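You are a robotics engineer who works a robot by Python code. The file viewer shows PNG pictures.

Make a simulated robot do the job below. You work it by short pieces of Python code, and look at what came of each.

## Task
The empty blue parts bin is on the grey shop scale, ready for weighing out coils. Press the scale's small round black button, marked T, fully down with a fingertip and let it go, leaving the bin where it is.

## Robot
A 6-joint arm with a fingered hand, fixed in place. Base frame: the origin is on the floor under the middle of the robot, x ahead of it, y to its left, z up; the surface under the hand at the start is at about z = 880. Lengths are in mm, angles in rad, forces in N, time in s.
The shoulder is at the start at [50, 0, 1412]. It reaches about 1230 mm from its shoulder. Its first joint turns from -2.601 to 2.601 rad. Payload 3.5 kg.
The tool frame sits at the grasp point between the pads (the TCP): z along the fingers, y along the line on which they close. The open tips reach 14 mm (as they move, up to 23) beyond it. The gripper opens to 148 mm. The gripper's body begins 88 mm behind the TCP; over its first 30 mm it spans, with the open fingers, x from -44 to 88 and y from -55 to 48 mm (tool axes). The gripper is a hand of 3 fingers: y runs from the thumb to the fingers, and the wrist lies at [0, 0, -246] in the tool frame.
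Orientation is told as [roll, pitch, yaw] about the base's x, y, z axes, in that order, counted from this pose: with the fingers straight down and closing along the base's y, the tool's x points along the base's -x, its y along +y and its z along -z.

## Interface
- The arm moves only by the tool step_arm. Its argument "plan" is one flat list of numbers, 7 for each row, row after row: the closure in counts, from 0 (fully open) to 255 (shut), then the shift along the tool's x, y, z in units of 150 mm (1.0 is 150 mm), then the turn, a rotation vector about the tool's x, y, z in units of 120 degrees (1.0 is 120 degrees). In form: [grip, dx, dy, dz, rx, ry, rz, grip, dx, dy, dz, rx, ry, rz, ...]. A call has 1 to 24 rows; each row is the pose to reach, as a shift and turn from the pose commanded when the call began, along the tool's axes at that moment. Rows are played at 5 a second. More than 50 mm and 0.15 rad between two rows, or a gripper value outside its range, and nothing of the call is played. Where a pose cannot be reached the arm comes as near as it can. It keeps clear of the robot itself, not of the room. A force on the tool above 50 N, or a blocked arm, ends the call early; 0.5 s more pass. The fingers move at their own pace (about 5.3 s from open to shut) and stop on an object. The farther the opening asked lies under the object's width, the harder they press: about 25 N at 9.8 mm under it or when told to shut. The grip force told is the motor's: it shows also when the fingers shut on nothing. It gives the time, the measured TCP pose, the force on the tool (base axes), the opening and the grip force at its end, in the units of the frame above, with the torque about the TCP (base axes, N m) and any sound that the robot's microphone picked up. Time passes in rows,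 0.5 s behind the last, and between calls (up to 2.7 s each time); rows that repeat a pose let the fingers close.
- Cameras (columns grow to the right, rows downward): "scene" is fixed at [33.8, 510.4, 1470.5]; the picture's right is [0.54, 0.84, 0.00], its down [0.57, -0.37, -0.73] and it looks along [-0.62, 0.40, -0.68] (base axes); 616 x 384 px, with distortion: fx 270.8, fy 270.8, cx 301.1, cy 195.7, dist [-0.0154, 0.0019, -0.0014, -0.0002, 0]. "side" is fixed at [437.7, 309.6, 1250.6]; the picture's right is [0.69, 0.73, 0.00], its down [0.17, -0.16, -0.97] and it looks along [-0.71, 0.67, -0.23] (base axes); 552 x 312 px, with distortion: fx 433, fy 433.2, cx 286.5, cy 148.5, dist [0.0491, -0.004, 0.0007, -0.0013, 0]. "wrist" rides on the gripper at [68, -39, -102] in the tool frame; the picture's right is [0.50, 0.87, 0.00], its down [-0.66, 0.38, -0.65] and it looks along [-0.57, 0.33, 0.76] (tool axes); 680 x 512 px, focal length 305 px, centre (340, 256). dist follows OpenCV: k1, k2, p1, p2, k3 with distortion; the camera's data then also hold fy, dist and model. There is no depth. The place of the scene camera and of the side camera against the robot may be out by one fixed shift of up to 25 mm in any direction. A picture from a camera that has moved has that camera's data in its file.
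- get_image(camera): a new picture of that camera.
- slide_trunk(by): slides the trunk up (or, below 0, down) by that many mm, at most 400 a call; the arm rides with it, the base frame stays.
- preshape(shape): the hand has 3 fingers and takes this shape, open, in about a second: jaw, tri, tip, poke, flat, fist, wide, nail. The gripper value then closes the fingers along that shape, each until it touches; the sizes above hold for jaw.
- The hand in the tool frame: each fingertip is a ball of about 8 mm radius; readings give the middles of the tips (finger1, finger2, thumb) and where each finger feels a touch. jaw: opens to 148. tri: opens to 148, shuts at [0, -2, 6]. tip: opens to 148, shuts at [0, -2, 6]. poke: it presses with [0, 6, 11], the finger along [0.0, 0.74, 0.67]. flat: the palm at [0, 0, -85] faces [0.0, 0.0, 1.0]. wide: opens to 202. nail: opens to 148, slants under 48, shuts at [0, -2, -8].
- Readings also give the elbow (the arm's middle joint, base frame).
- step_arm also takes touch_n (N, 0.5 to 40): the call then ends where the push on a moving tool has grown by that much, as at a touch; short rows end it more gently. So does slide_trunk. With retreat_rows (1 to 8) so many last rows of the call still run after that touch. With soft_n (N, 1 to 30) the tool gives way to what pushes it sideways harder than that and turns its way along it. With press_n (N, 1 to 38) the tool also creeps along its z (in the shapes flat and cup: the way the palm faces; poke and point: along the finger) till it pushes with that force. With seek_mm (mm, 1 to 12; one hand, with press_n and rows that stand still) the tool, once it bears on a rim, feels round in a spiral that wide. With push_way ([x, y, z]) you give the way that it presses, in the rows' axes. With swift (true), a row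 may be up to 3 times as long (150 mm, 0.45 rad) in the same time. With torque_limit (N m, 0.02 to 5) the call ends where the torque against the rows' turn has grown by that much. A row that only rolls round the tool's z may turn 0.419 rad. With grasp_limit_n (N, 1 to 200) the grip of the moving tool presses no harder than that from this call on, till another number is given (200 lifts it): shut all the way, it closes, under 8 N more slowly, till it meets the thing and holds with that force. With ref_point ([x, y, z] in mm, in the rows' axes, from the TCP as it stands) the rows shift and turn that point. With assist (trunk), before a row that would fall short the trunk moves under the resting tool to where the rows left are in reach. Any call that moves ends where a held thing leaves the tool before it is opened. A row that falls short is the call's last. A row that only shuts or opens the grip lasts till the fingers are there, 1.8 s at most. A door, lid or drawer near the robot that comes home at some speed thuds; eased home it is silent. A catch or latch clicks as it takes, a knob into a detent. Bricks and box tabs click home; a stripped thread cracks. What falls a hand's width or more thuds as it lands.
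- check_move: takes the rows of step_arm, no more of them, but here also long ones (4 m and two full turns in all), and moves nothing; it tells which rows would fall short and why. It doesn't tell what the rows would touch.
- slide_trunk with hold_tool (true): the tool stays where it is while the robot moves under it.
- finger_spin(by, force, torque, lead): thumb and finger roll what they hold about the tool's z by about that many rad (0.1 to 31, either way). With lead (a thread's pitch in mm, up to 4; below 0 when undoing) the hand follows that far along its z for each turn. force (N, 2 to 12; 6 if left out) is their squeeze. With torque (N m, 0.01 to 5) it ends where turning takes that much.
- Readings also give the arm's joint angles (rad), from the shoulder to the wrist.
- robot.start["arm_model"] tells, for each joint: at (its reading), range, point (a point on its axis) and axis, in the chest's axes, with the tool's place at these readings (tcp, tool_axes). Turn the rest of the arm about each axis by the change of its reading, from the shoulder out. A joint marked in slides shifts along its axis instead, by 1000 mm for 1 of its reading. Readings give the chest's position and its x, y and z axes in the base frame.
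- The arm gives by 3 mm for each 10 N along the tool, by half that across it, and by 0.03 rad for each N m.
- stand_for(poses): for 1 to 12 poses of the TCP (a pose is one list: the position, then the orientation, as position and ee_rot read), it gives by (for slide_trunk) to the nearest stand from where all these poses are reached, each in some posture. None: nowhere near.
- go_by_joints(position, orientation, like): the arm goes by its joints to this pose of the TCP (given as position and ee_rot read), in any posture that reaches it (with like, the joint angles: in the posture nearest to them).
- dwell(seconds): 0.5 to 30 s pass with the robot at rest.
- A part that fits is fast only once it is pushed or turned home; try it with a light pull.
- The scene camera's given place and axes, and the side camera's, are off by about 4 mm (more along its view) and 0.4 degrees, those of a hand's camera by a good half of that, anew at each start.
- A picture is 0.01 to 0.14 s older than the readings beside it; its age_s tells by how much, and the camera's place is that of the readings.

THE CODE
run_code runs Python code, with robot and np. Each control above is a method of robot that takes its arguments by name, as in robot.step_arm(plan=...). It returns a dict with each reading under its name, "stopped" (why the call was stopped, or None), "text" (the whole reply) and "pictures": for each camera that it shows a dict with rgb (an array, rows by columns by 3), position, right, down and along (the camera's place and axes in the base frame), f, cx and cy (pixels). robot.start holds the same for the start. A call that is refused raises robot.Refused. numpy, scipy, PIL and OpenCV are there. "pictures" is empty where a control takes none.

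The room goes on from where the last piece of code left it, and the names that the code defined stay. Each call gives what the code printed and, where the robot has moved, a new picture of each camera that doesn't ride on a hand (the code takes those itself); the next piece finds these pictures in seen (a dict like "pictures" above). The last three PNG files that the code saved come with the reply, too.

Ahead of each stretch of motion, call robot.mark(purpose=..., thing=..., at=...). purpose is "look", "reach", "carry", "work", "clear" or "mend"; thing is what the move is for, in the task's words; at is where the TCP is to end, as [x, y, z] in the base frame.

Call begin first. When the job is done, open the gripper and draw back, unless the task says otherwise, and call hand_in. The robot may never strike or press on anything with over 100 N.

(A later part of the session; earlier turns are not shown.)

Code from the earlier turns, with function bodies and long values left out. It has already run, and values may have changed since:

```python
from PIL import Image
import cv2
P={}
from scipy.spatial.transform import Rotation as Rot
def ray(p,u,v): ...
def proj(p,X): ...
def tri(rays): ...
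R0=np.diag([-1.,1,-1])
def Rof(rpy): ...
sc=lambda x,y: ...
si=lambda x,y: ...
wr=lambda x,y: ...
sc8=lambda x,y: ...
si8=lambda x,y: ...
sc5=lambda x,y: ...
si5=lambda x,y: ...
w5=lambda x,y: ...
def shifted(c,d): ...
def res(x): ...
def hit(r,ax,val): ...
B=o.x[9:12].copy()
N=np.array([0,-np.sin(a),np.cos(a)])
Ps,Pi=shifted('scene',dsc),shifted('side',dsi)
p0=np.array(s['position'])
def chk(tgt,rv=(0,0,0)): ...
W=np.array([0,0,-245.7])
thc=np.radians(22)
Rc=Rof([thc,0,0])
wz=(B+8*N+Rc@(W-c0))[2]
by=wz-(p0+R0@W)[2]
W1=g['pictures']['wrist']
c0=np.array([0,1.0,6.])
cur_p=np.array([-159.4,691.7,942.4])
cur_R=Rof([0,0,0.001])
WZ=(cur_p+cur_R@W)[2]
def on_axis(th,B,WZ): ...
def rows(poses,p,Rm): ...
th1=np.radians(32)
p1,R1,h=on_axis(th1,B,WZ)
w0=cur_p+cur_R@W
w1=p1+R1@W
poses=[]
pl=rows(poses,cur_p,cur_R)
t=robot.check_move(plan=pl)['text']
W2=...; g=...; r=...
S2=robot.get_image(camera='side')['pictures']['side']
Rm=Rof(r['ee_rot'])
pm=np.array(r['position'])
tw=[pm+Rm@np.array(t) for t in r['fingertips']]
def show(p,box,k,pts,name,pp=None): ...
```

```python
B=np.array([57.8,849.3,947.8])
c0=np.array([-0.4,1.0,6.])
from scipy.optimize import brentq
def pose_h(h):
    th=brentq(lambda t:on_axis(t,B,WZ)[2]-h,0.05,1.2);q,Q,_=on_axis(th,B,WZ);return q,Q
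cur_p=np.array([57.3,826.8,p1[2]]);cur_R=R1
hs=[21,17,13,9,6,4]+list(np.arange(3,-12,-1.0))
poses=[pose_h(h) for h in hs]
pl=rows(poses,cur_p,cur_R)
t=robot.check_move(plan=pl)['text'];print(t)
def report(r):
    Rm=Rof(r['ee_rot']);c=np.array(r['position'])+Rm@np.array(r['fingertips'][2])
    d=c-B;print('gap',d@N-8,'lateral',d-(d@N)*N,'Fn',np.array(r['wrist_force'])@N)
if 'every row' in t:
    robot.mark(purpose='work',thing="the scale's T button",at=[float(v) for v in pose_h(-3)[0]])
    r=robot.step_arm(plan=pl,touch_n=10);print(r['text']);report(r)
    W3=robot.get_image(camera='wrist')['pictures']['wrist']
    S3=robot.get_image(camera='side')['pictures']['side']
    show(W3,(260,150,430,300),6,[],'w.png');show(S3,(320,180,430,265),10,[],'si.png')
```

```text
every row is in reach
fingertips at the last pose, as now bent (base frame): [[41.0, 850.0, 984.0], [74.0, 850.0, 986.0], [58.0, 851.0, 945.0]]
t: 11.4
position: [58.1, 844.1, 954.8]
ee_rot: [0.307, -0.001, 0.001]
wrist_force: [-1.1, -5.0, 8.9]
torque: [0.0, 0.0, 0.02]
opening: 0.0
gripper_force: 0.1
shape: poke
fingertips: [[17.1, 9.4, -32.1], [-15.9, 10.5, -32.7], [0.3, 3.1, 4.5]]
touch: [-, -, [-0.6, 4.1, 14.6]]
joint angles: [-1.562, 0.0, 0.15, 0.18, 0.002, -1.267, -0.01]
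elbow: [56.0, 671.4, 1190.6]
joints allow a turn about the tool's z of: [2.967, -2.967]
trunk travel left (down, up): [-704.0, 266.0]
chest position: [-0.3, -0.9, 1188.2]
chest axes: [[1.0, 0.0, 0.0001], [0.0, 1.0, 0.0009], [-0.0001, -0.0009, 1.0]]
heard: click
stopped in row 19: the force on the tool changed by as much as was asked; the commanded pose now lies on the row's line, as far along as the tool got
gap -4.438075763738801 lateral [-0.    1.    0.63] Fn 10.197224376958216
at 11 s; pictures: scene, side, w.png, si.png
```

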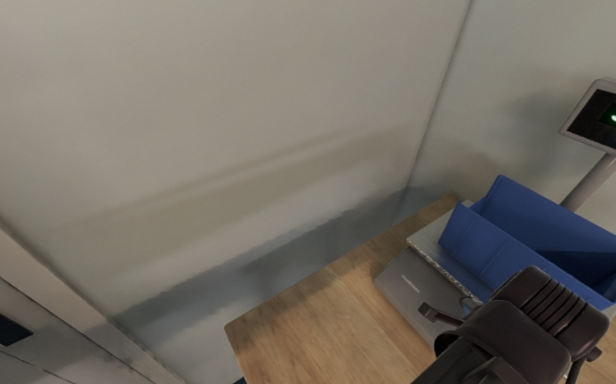

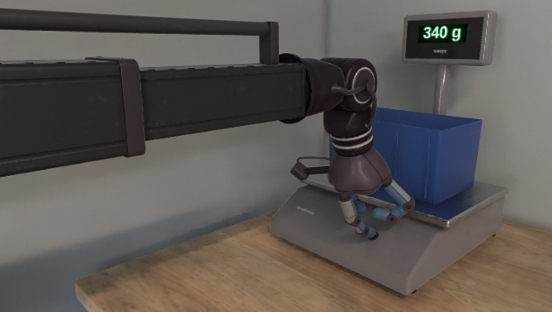

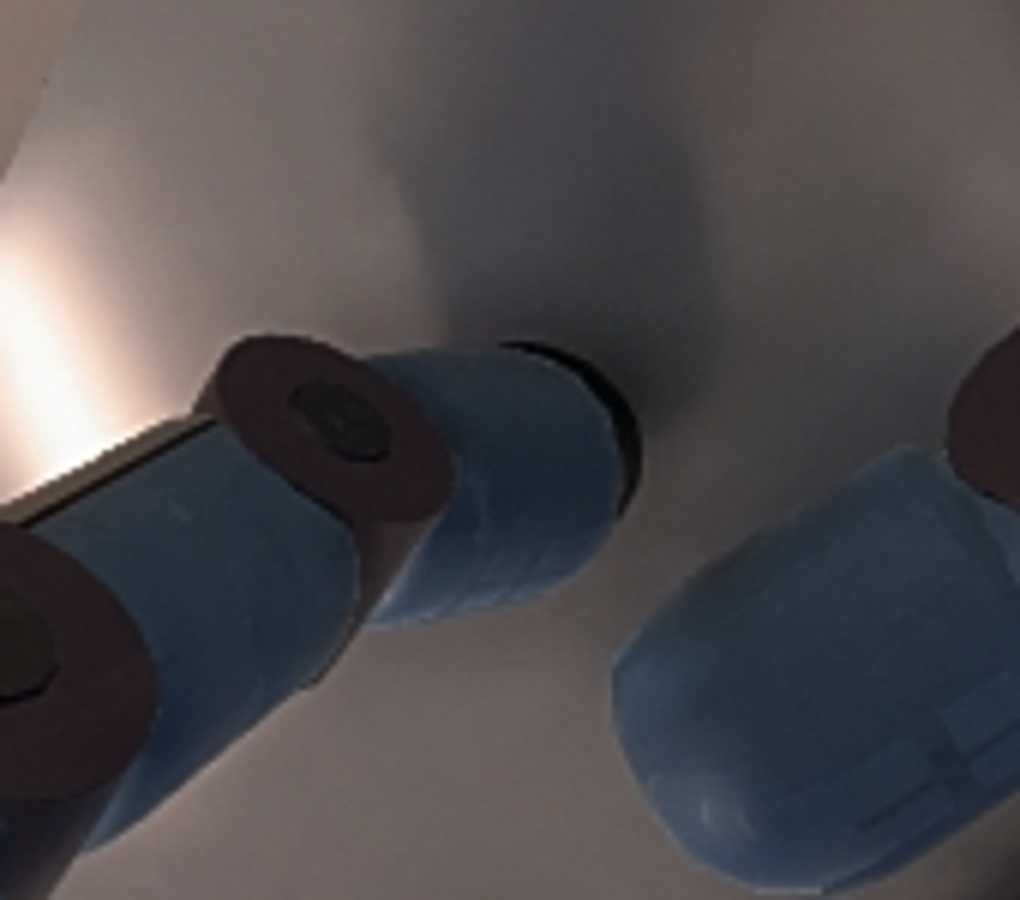

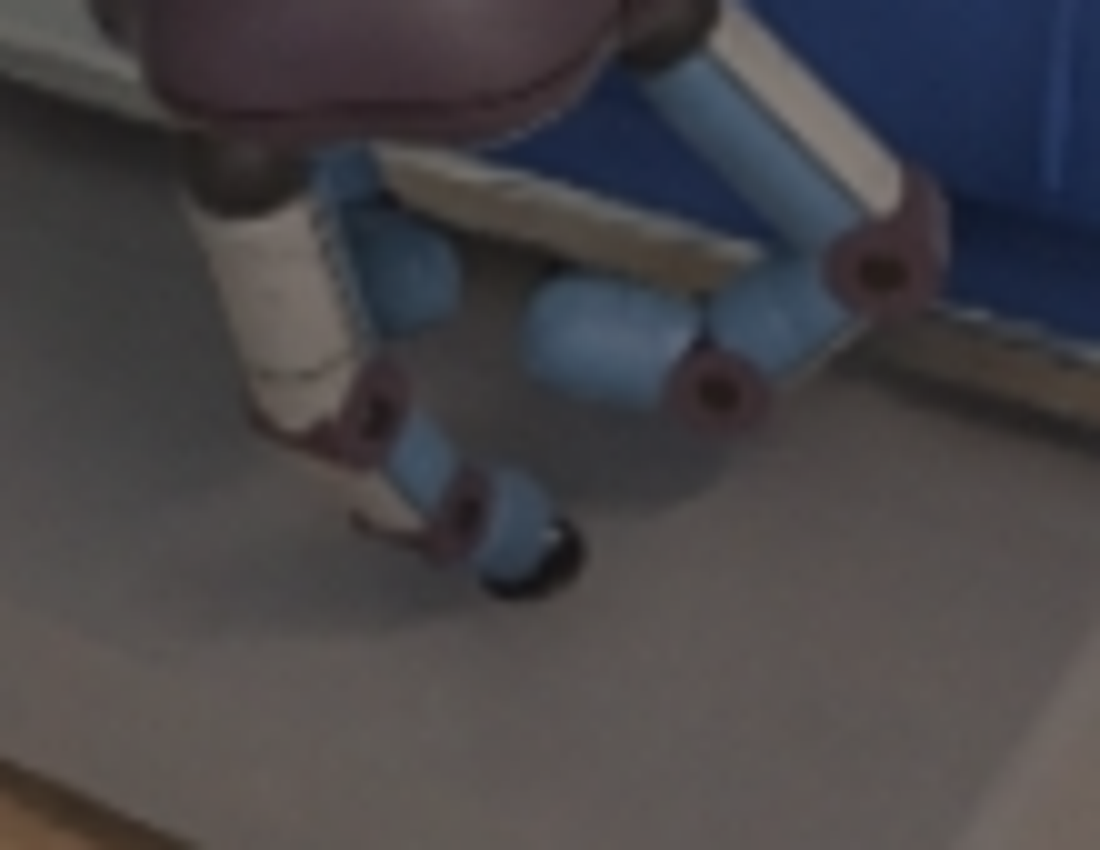

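```python
cur_p,cur_R,h=on_axis(0.307,B,WZ);print(cur_p,h)
poses=[pose_h(h) for h in (-4,2,10,19)]
q,Q=poses[-1];wy=(q+Q@W)
th=Rot.from_matrix(Q@R0.T).as_euler('xyz')[0]
for dy,dt in ((30,.04),(58,.065),(80,.08),(92,.085)):
    Q=Rof([th+dt,0,0]);poses.append((wy-np.array([0,dy,0])-Q@W,Q))
print(np.array([q for q,_ in poses]))
pl=rows(poses,cur_p,cur_R)
t=robot.check_move(plan=pl)['text'];print(t)
if 'every row' in t:
    robot.mark(purpose='clear',thing="the scale's T button",at=[float(v) for v in poses[-1][0]])
    r=robot.step_arm(plan=pl);print(r['text']);report(r)
    W4=robot.get_image(camera='wrist')['pictures']['wrist']
    S4=robot.get_image(camera='side')['pictures']['side']
    Image.fromarray(W4['rgb']).resize((1360,1024),Image.BICUBIC).save('w.png');show(S4,(250,0,530,312),4,[],'si.png')
```

```text
[ 57.4  846.11 953.89] -7.20927838996813
[[ 57.4  844.23 956.51]
 [ 57.4  840.76 961.43]
 [ 57.4  836.2  968.  ]
 [ 57.4  831.12 975.39]
 [ 57.4  809.53 980.48]
 [ 57.4  786.68 983.83]
 [ 57.4  767.73 985.9 ]
 [ 57.4  756.74 986.6 ]]
every row is in reach
fingertips at the last pose, as now bent (base frame): [[41.0, 746.0, 1021.0], [74.0, 746.0, 1022.0], [58.0, 762.0, 987.0]]
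t: 13.1
position: [58.2, 797.3, 983.3]
ee_rot: [0.568, -0.002, -0.001]
wrist_force: [-0.9, -0.6, 0.2]
torque: [0.01, 0.0, -0.02]
opening: 0.0
gripper_force: 0.0
shape: poke
fingertips: [[17.1, 9.4, -32.1], [-15.9, 10.5, -32.7], [-0.7, -0.5, 6.2]]
joint angles: [-1.559, 0.0, 0.098, 0.127, 0.007, -1.002, -0.016]
elbow: [58.2, 566.0, 1188.7]
out of reach, approached as far as the arm can: row 6 (row 6: the arm can't take that pose from this posture; short by 12.0 mm and 0.017 rad)
joints allow a turn about the tool's z of: [2.967, -2.967]
trunk travel left (down, up): [-704.0, 266.0]
chest position: [0.2, 0.7, 1188.3]
chest axes: [[1.0, 0.0, 0.0001], [0.0, 1.0, -0.0002], [-0.0001, 0.0002, 1.0]]
gap 43.45861548890052 lateral [  1.11 -21.82 -13.63] Fn 0.4875611777712081
at 13 s; pictures: scene, side, w.png, si.png
```

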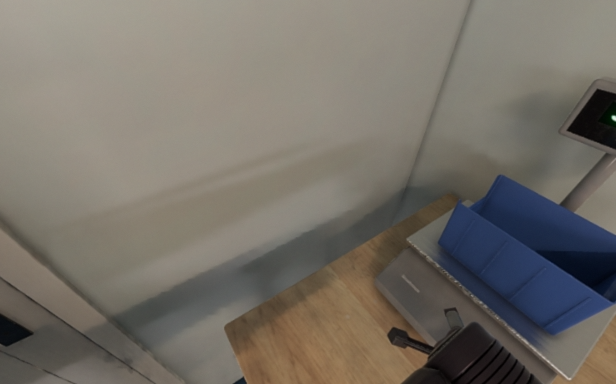

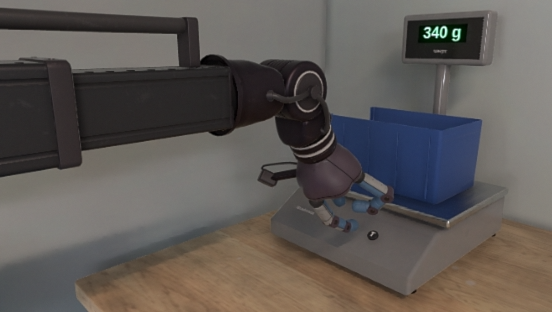

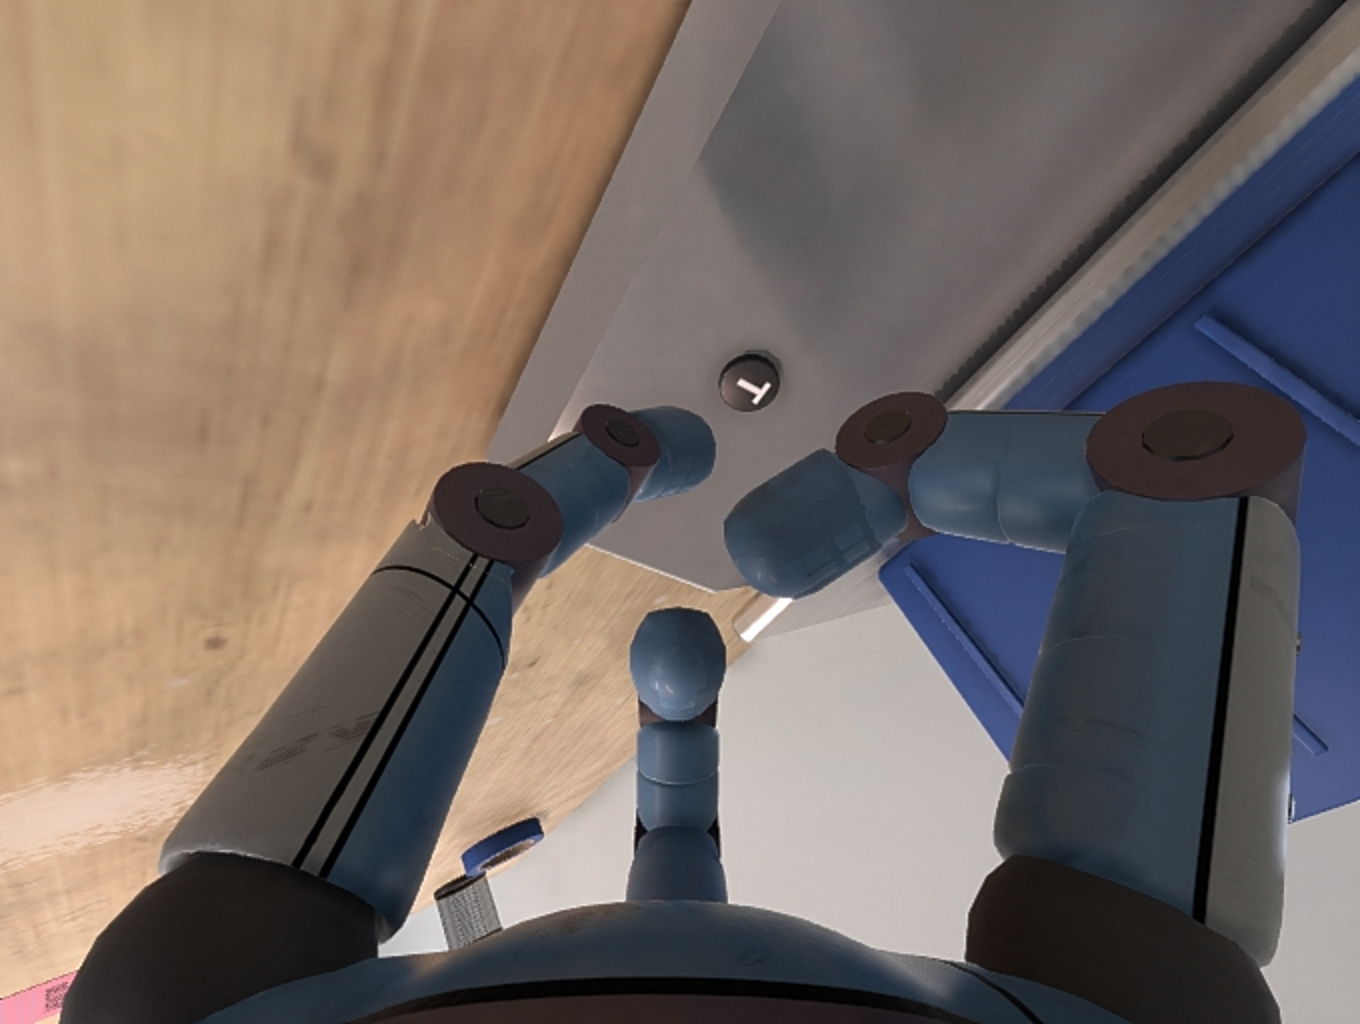

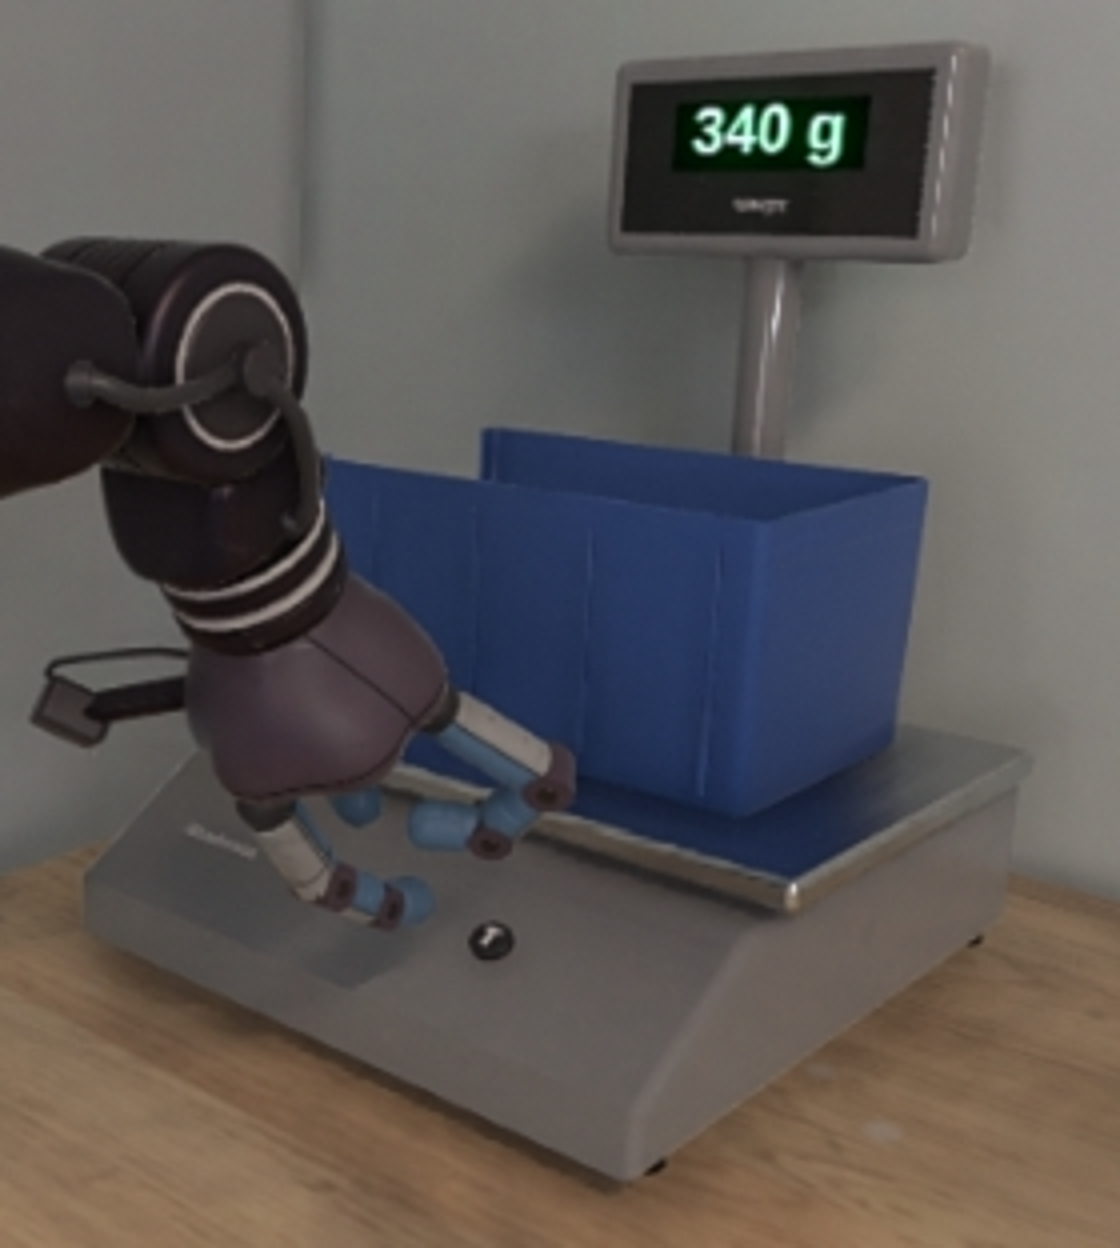

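```python
r=robot.dwell(seconds=1.5);print(r['text'])
S5=robot.get_image(camera='side')['pictures']['side']
box=(360,222,386,246)
ims=[np.array(Image.fromarray(p['rgb']).crop(box).resize((520,480),Image.BICUBIC)) for p in (S2,S3,S5)]
im=np.clip(np.hstack(ims)*1.6,0,255).astype(np.uint8)
for y in range(0,480,40): im[y,::4]=(0,255,0)
for x in range(0,1560,40): im[::4,x]=(0,255,0)
Image.fromarray(im).save('a.png')
Image.fromarray(S5['rgb']).resize((1104,624),Image.BICUBIC).save('si.png')
# rectify wrist views on plane of the button top
U=np.array([0,N[2],-N[1]]);X=np.array([1.,0,0])
def rect(p,h,k=16,sz=16):
    g_=np.arange(-sz,sz,1/k);a_,b_=np.meshgrid(g_,-g_)
    Pp=B+h*N+a_[...,None]*X+b_[...,None]*U-p['position']
    z=Pp@p['along'];u=Pp@p['right']/z*p['f']+p['cx'];v=Pp@p['down']/z*p['f']+p['cy']
    im=cv2.remap(np.ascontiguousarray(p['rgb']),u.astype('f4'),v.astype('f4'),cv2.INTER_CUBIC)
    return (255*(im/255.)**.6).astype(np.uint8)
Image.fromarray(np.hstack([rect(p,0) for p in (W2,W3,W4)])).save('w.png')
```

```text
t: 14.6
position: [58.2, 797.1, 983.2]
ee_rot: [0.567, 0.001, 0.0]
wrist_force: [0.1, 0.0, 0.8]
mean force: [-0.03, 0.07, 0.04]
torque: [0.01, -0.01, 0.02]
opening: 0.0
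gripper_force: 0.2
shape: poke
fingertips: [[17.1, 9.4, -32.1], [-15.9, 10.5, -32.7], [-0.7, -0.5, 6.2]]
joint angles: [-1.559, 0.0, 0.098, 0.127, 0.007, -1.002, -0.016]
elbow: [58.2, 566.0, 1188.7]
trunk travel left (down, up): [-704.0, 266.0]
chest position: [0.2, 0.6, 1188.3]
chest axes: [[1.0, 0.0, 0.0001], [0.0, 1.0, -0.0002], [-0.0001, 0.0002, 1.0]]
at 15 s; pictures: scene, side, a.png, si.png, w.png
```

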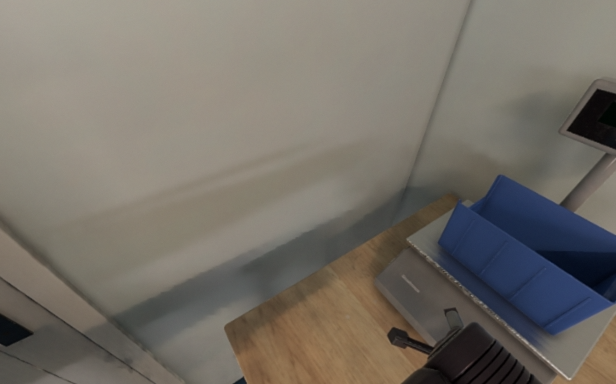

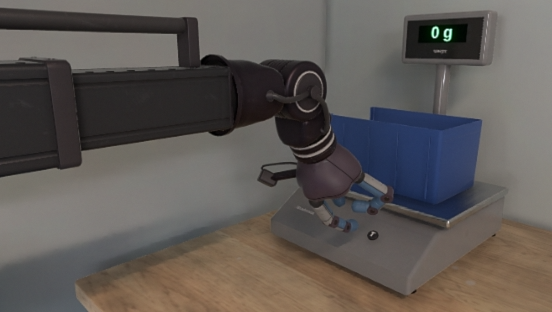

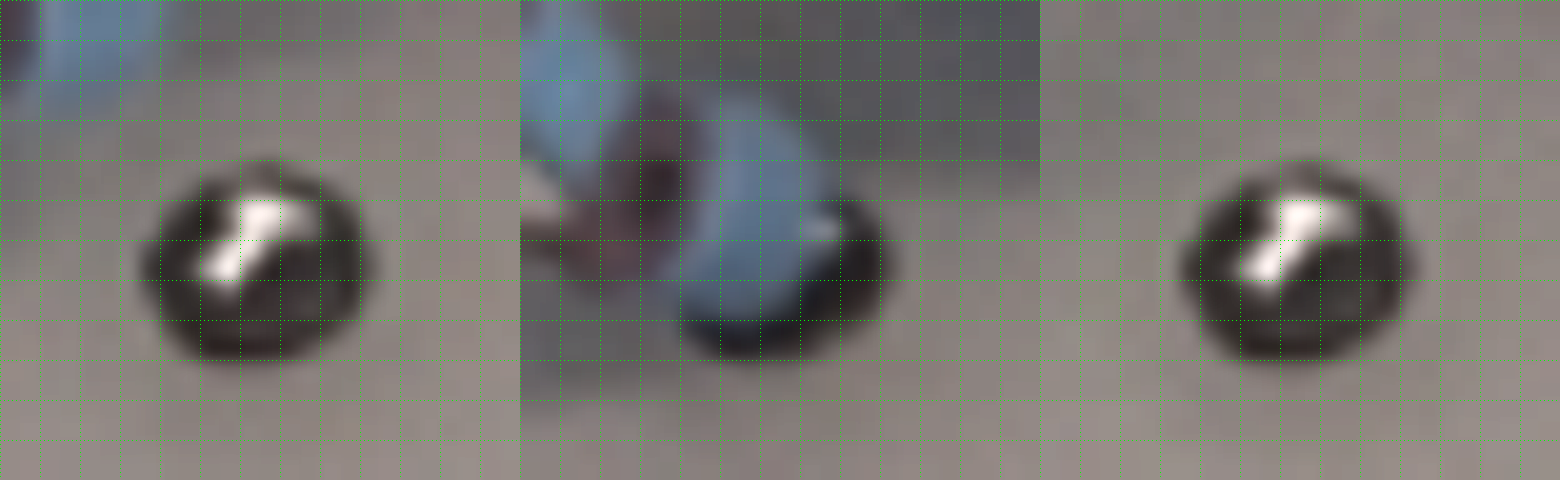

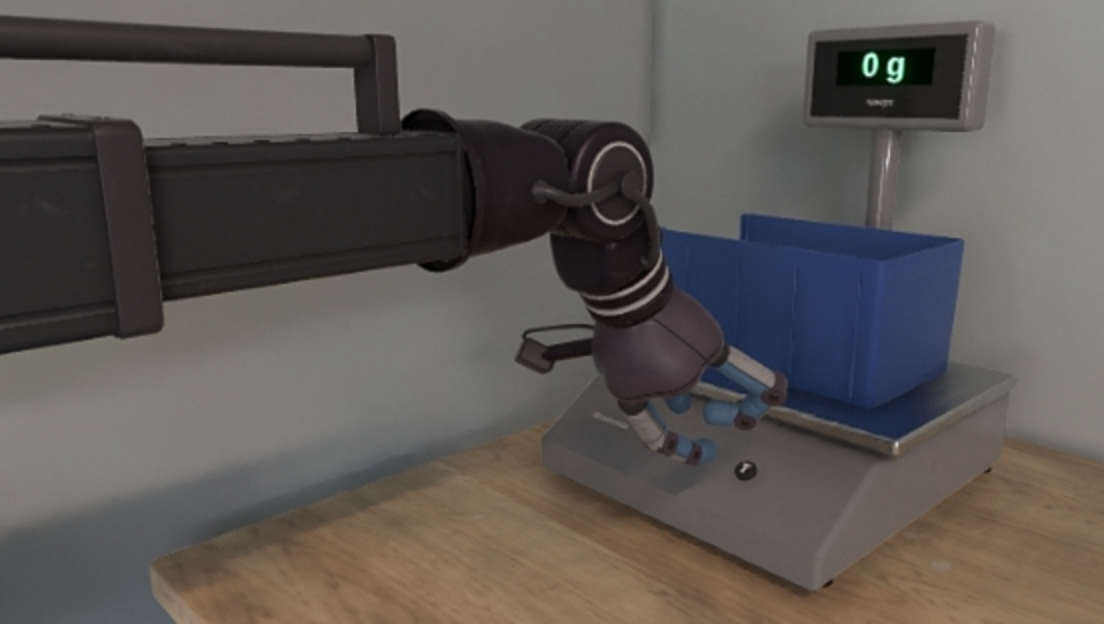

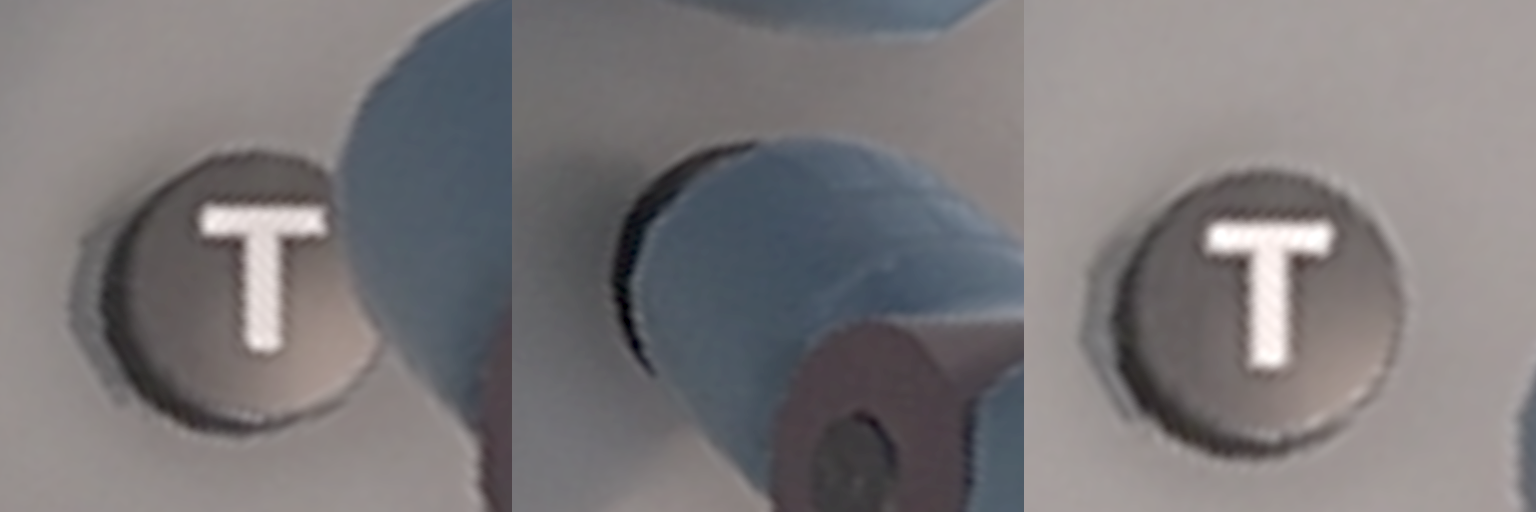

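```python
robot.mark(purpose='clear',thing="the scale's T button",at=[58.,797.,1103.])
r=robot.slide_trunk(by=120);print(r['stopped'])
r=robot.preshape(shape='jaw');print(r['text'])
```

```text
None
t: 17.3
position: [56.6, 799.0, 1101.2]
ee_rot: [0.567, 0.001, 0.0]
wrist_force: [0.0, -0.4, -1.0]
torque: [-0.03, -0.01, 0.02]
opening: 146.4
gripper_force: 0.0
shape: jaw
fingertips: [[69.3, 40.2, 6.0], [-69.0, 40.2, 7.3], [-0.4, -80.9, 6.9]]
joint angles: [-1.559, 0.0, 0.099, 0.127, 0.007, -1.004, -0.016]
elbow: [56.4, 566.5, 1307.4]
trunk travel left (down, up): [-824.0, 146.0]
chest position: [0.1, 0.2, 1308.7]
chest axes: [[1.0, 0.0, 0.0001], [0.0, 1.0, -0.0002], [-0.0001, 0.0002, 1.0]]
at 17 s; pictures: scene, side
```

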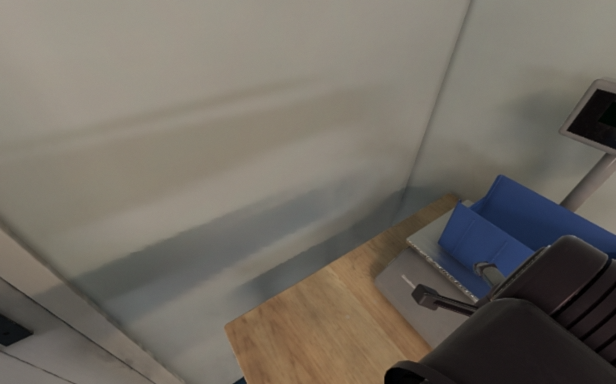

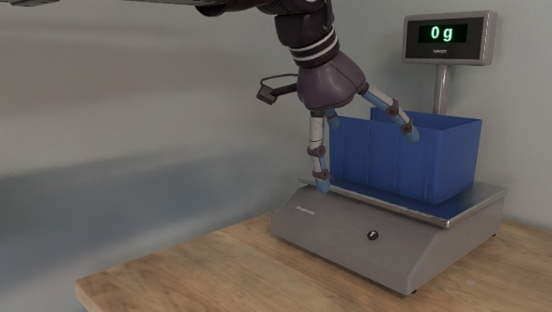

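Request:
hand_in()

```text
Handed in.
```

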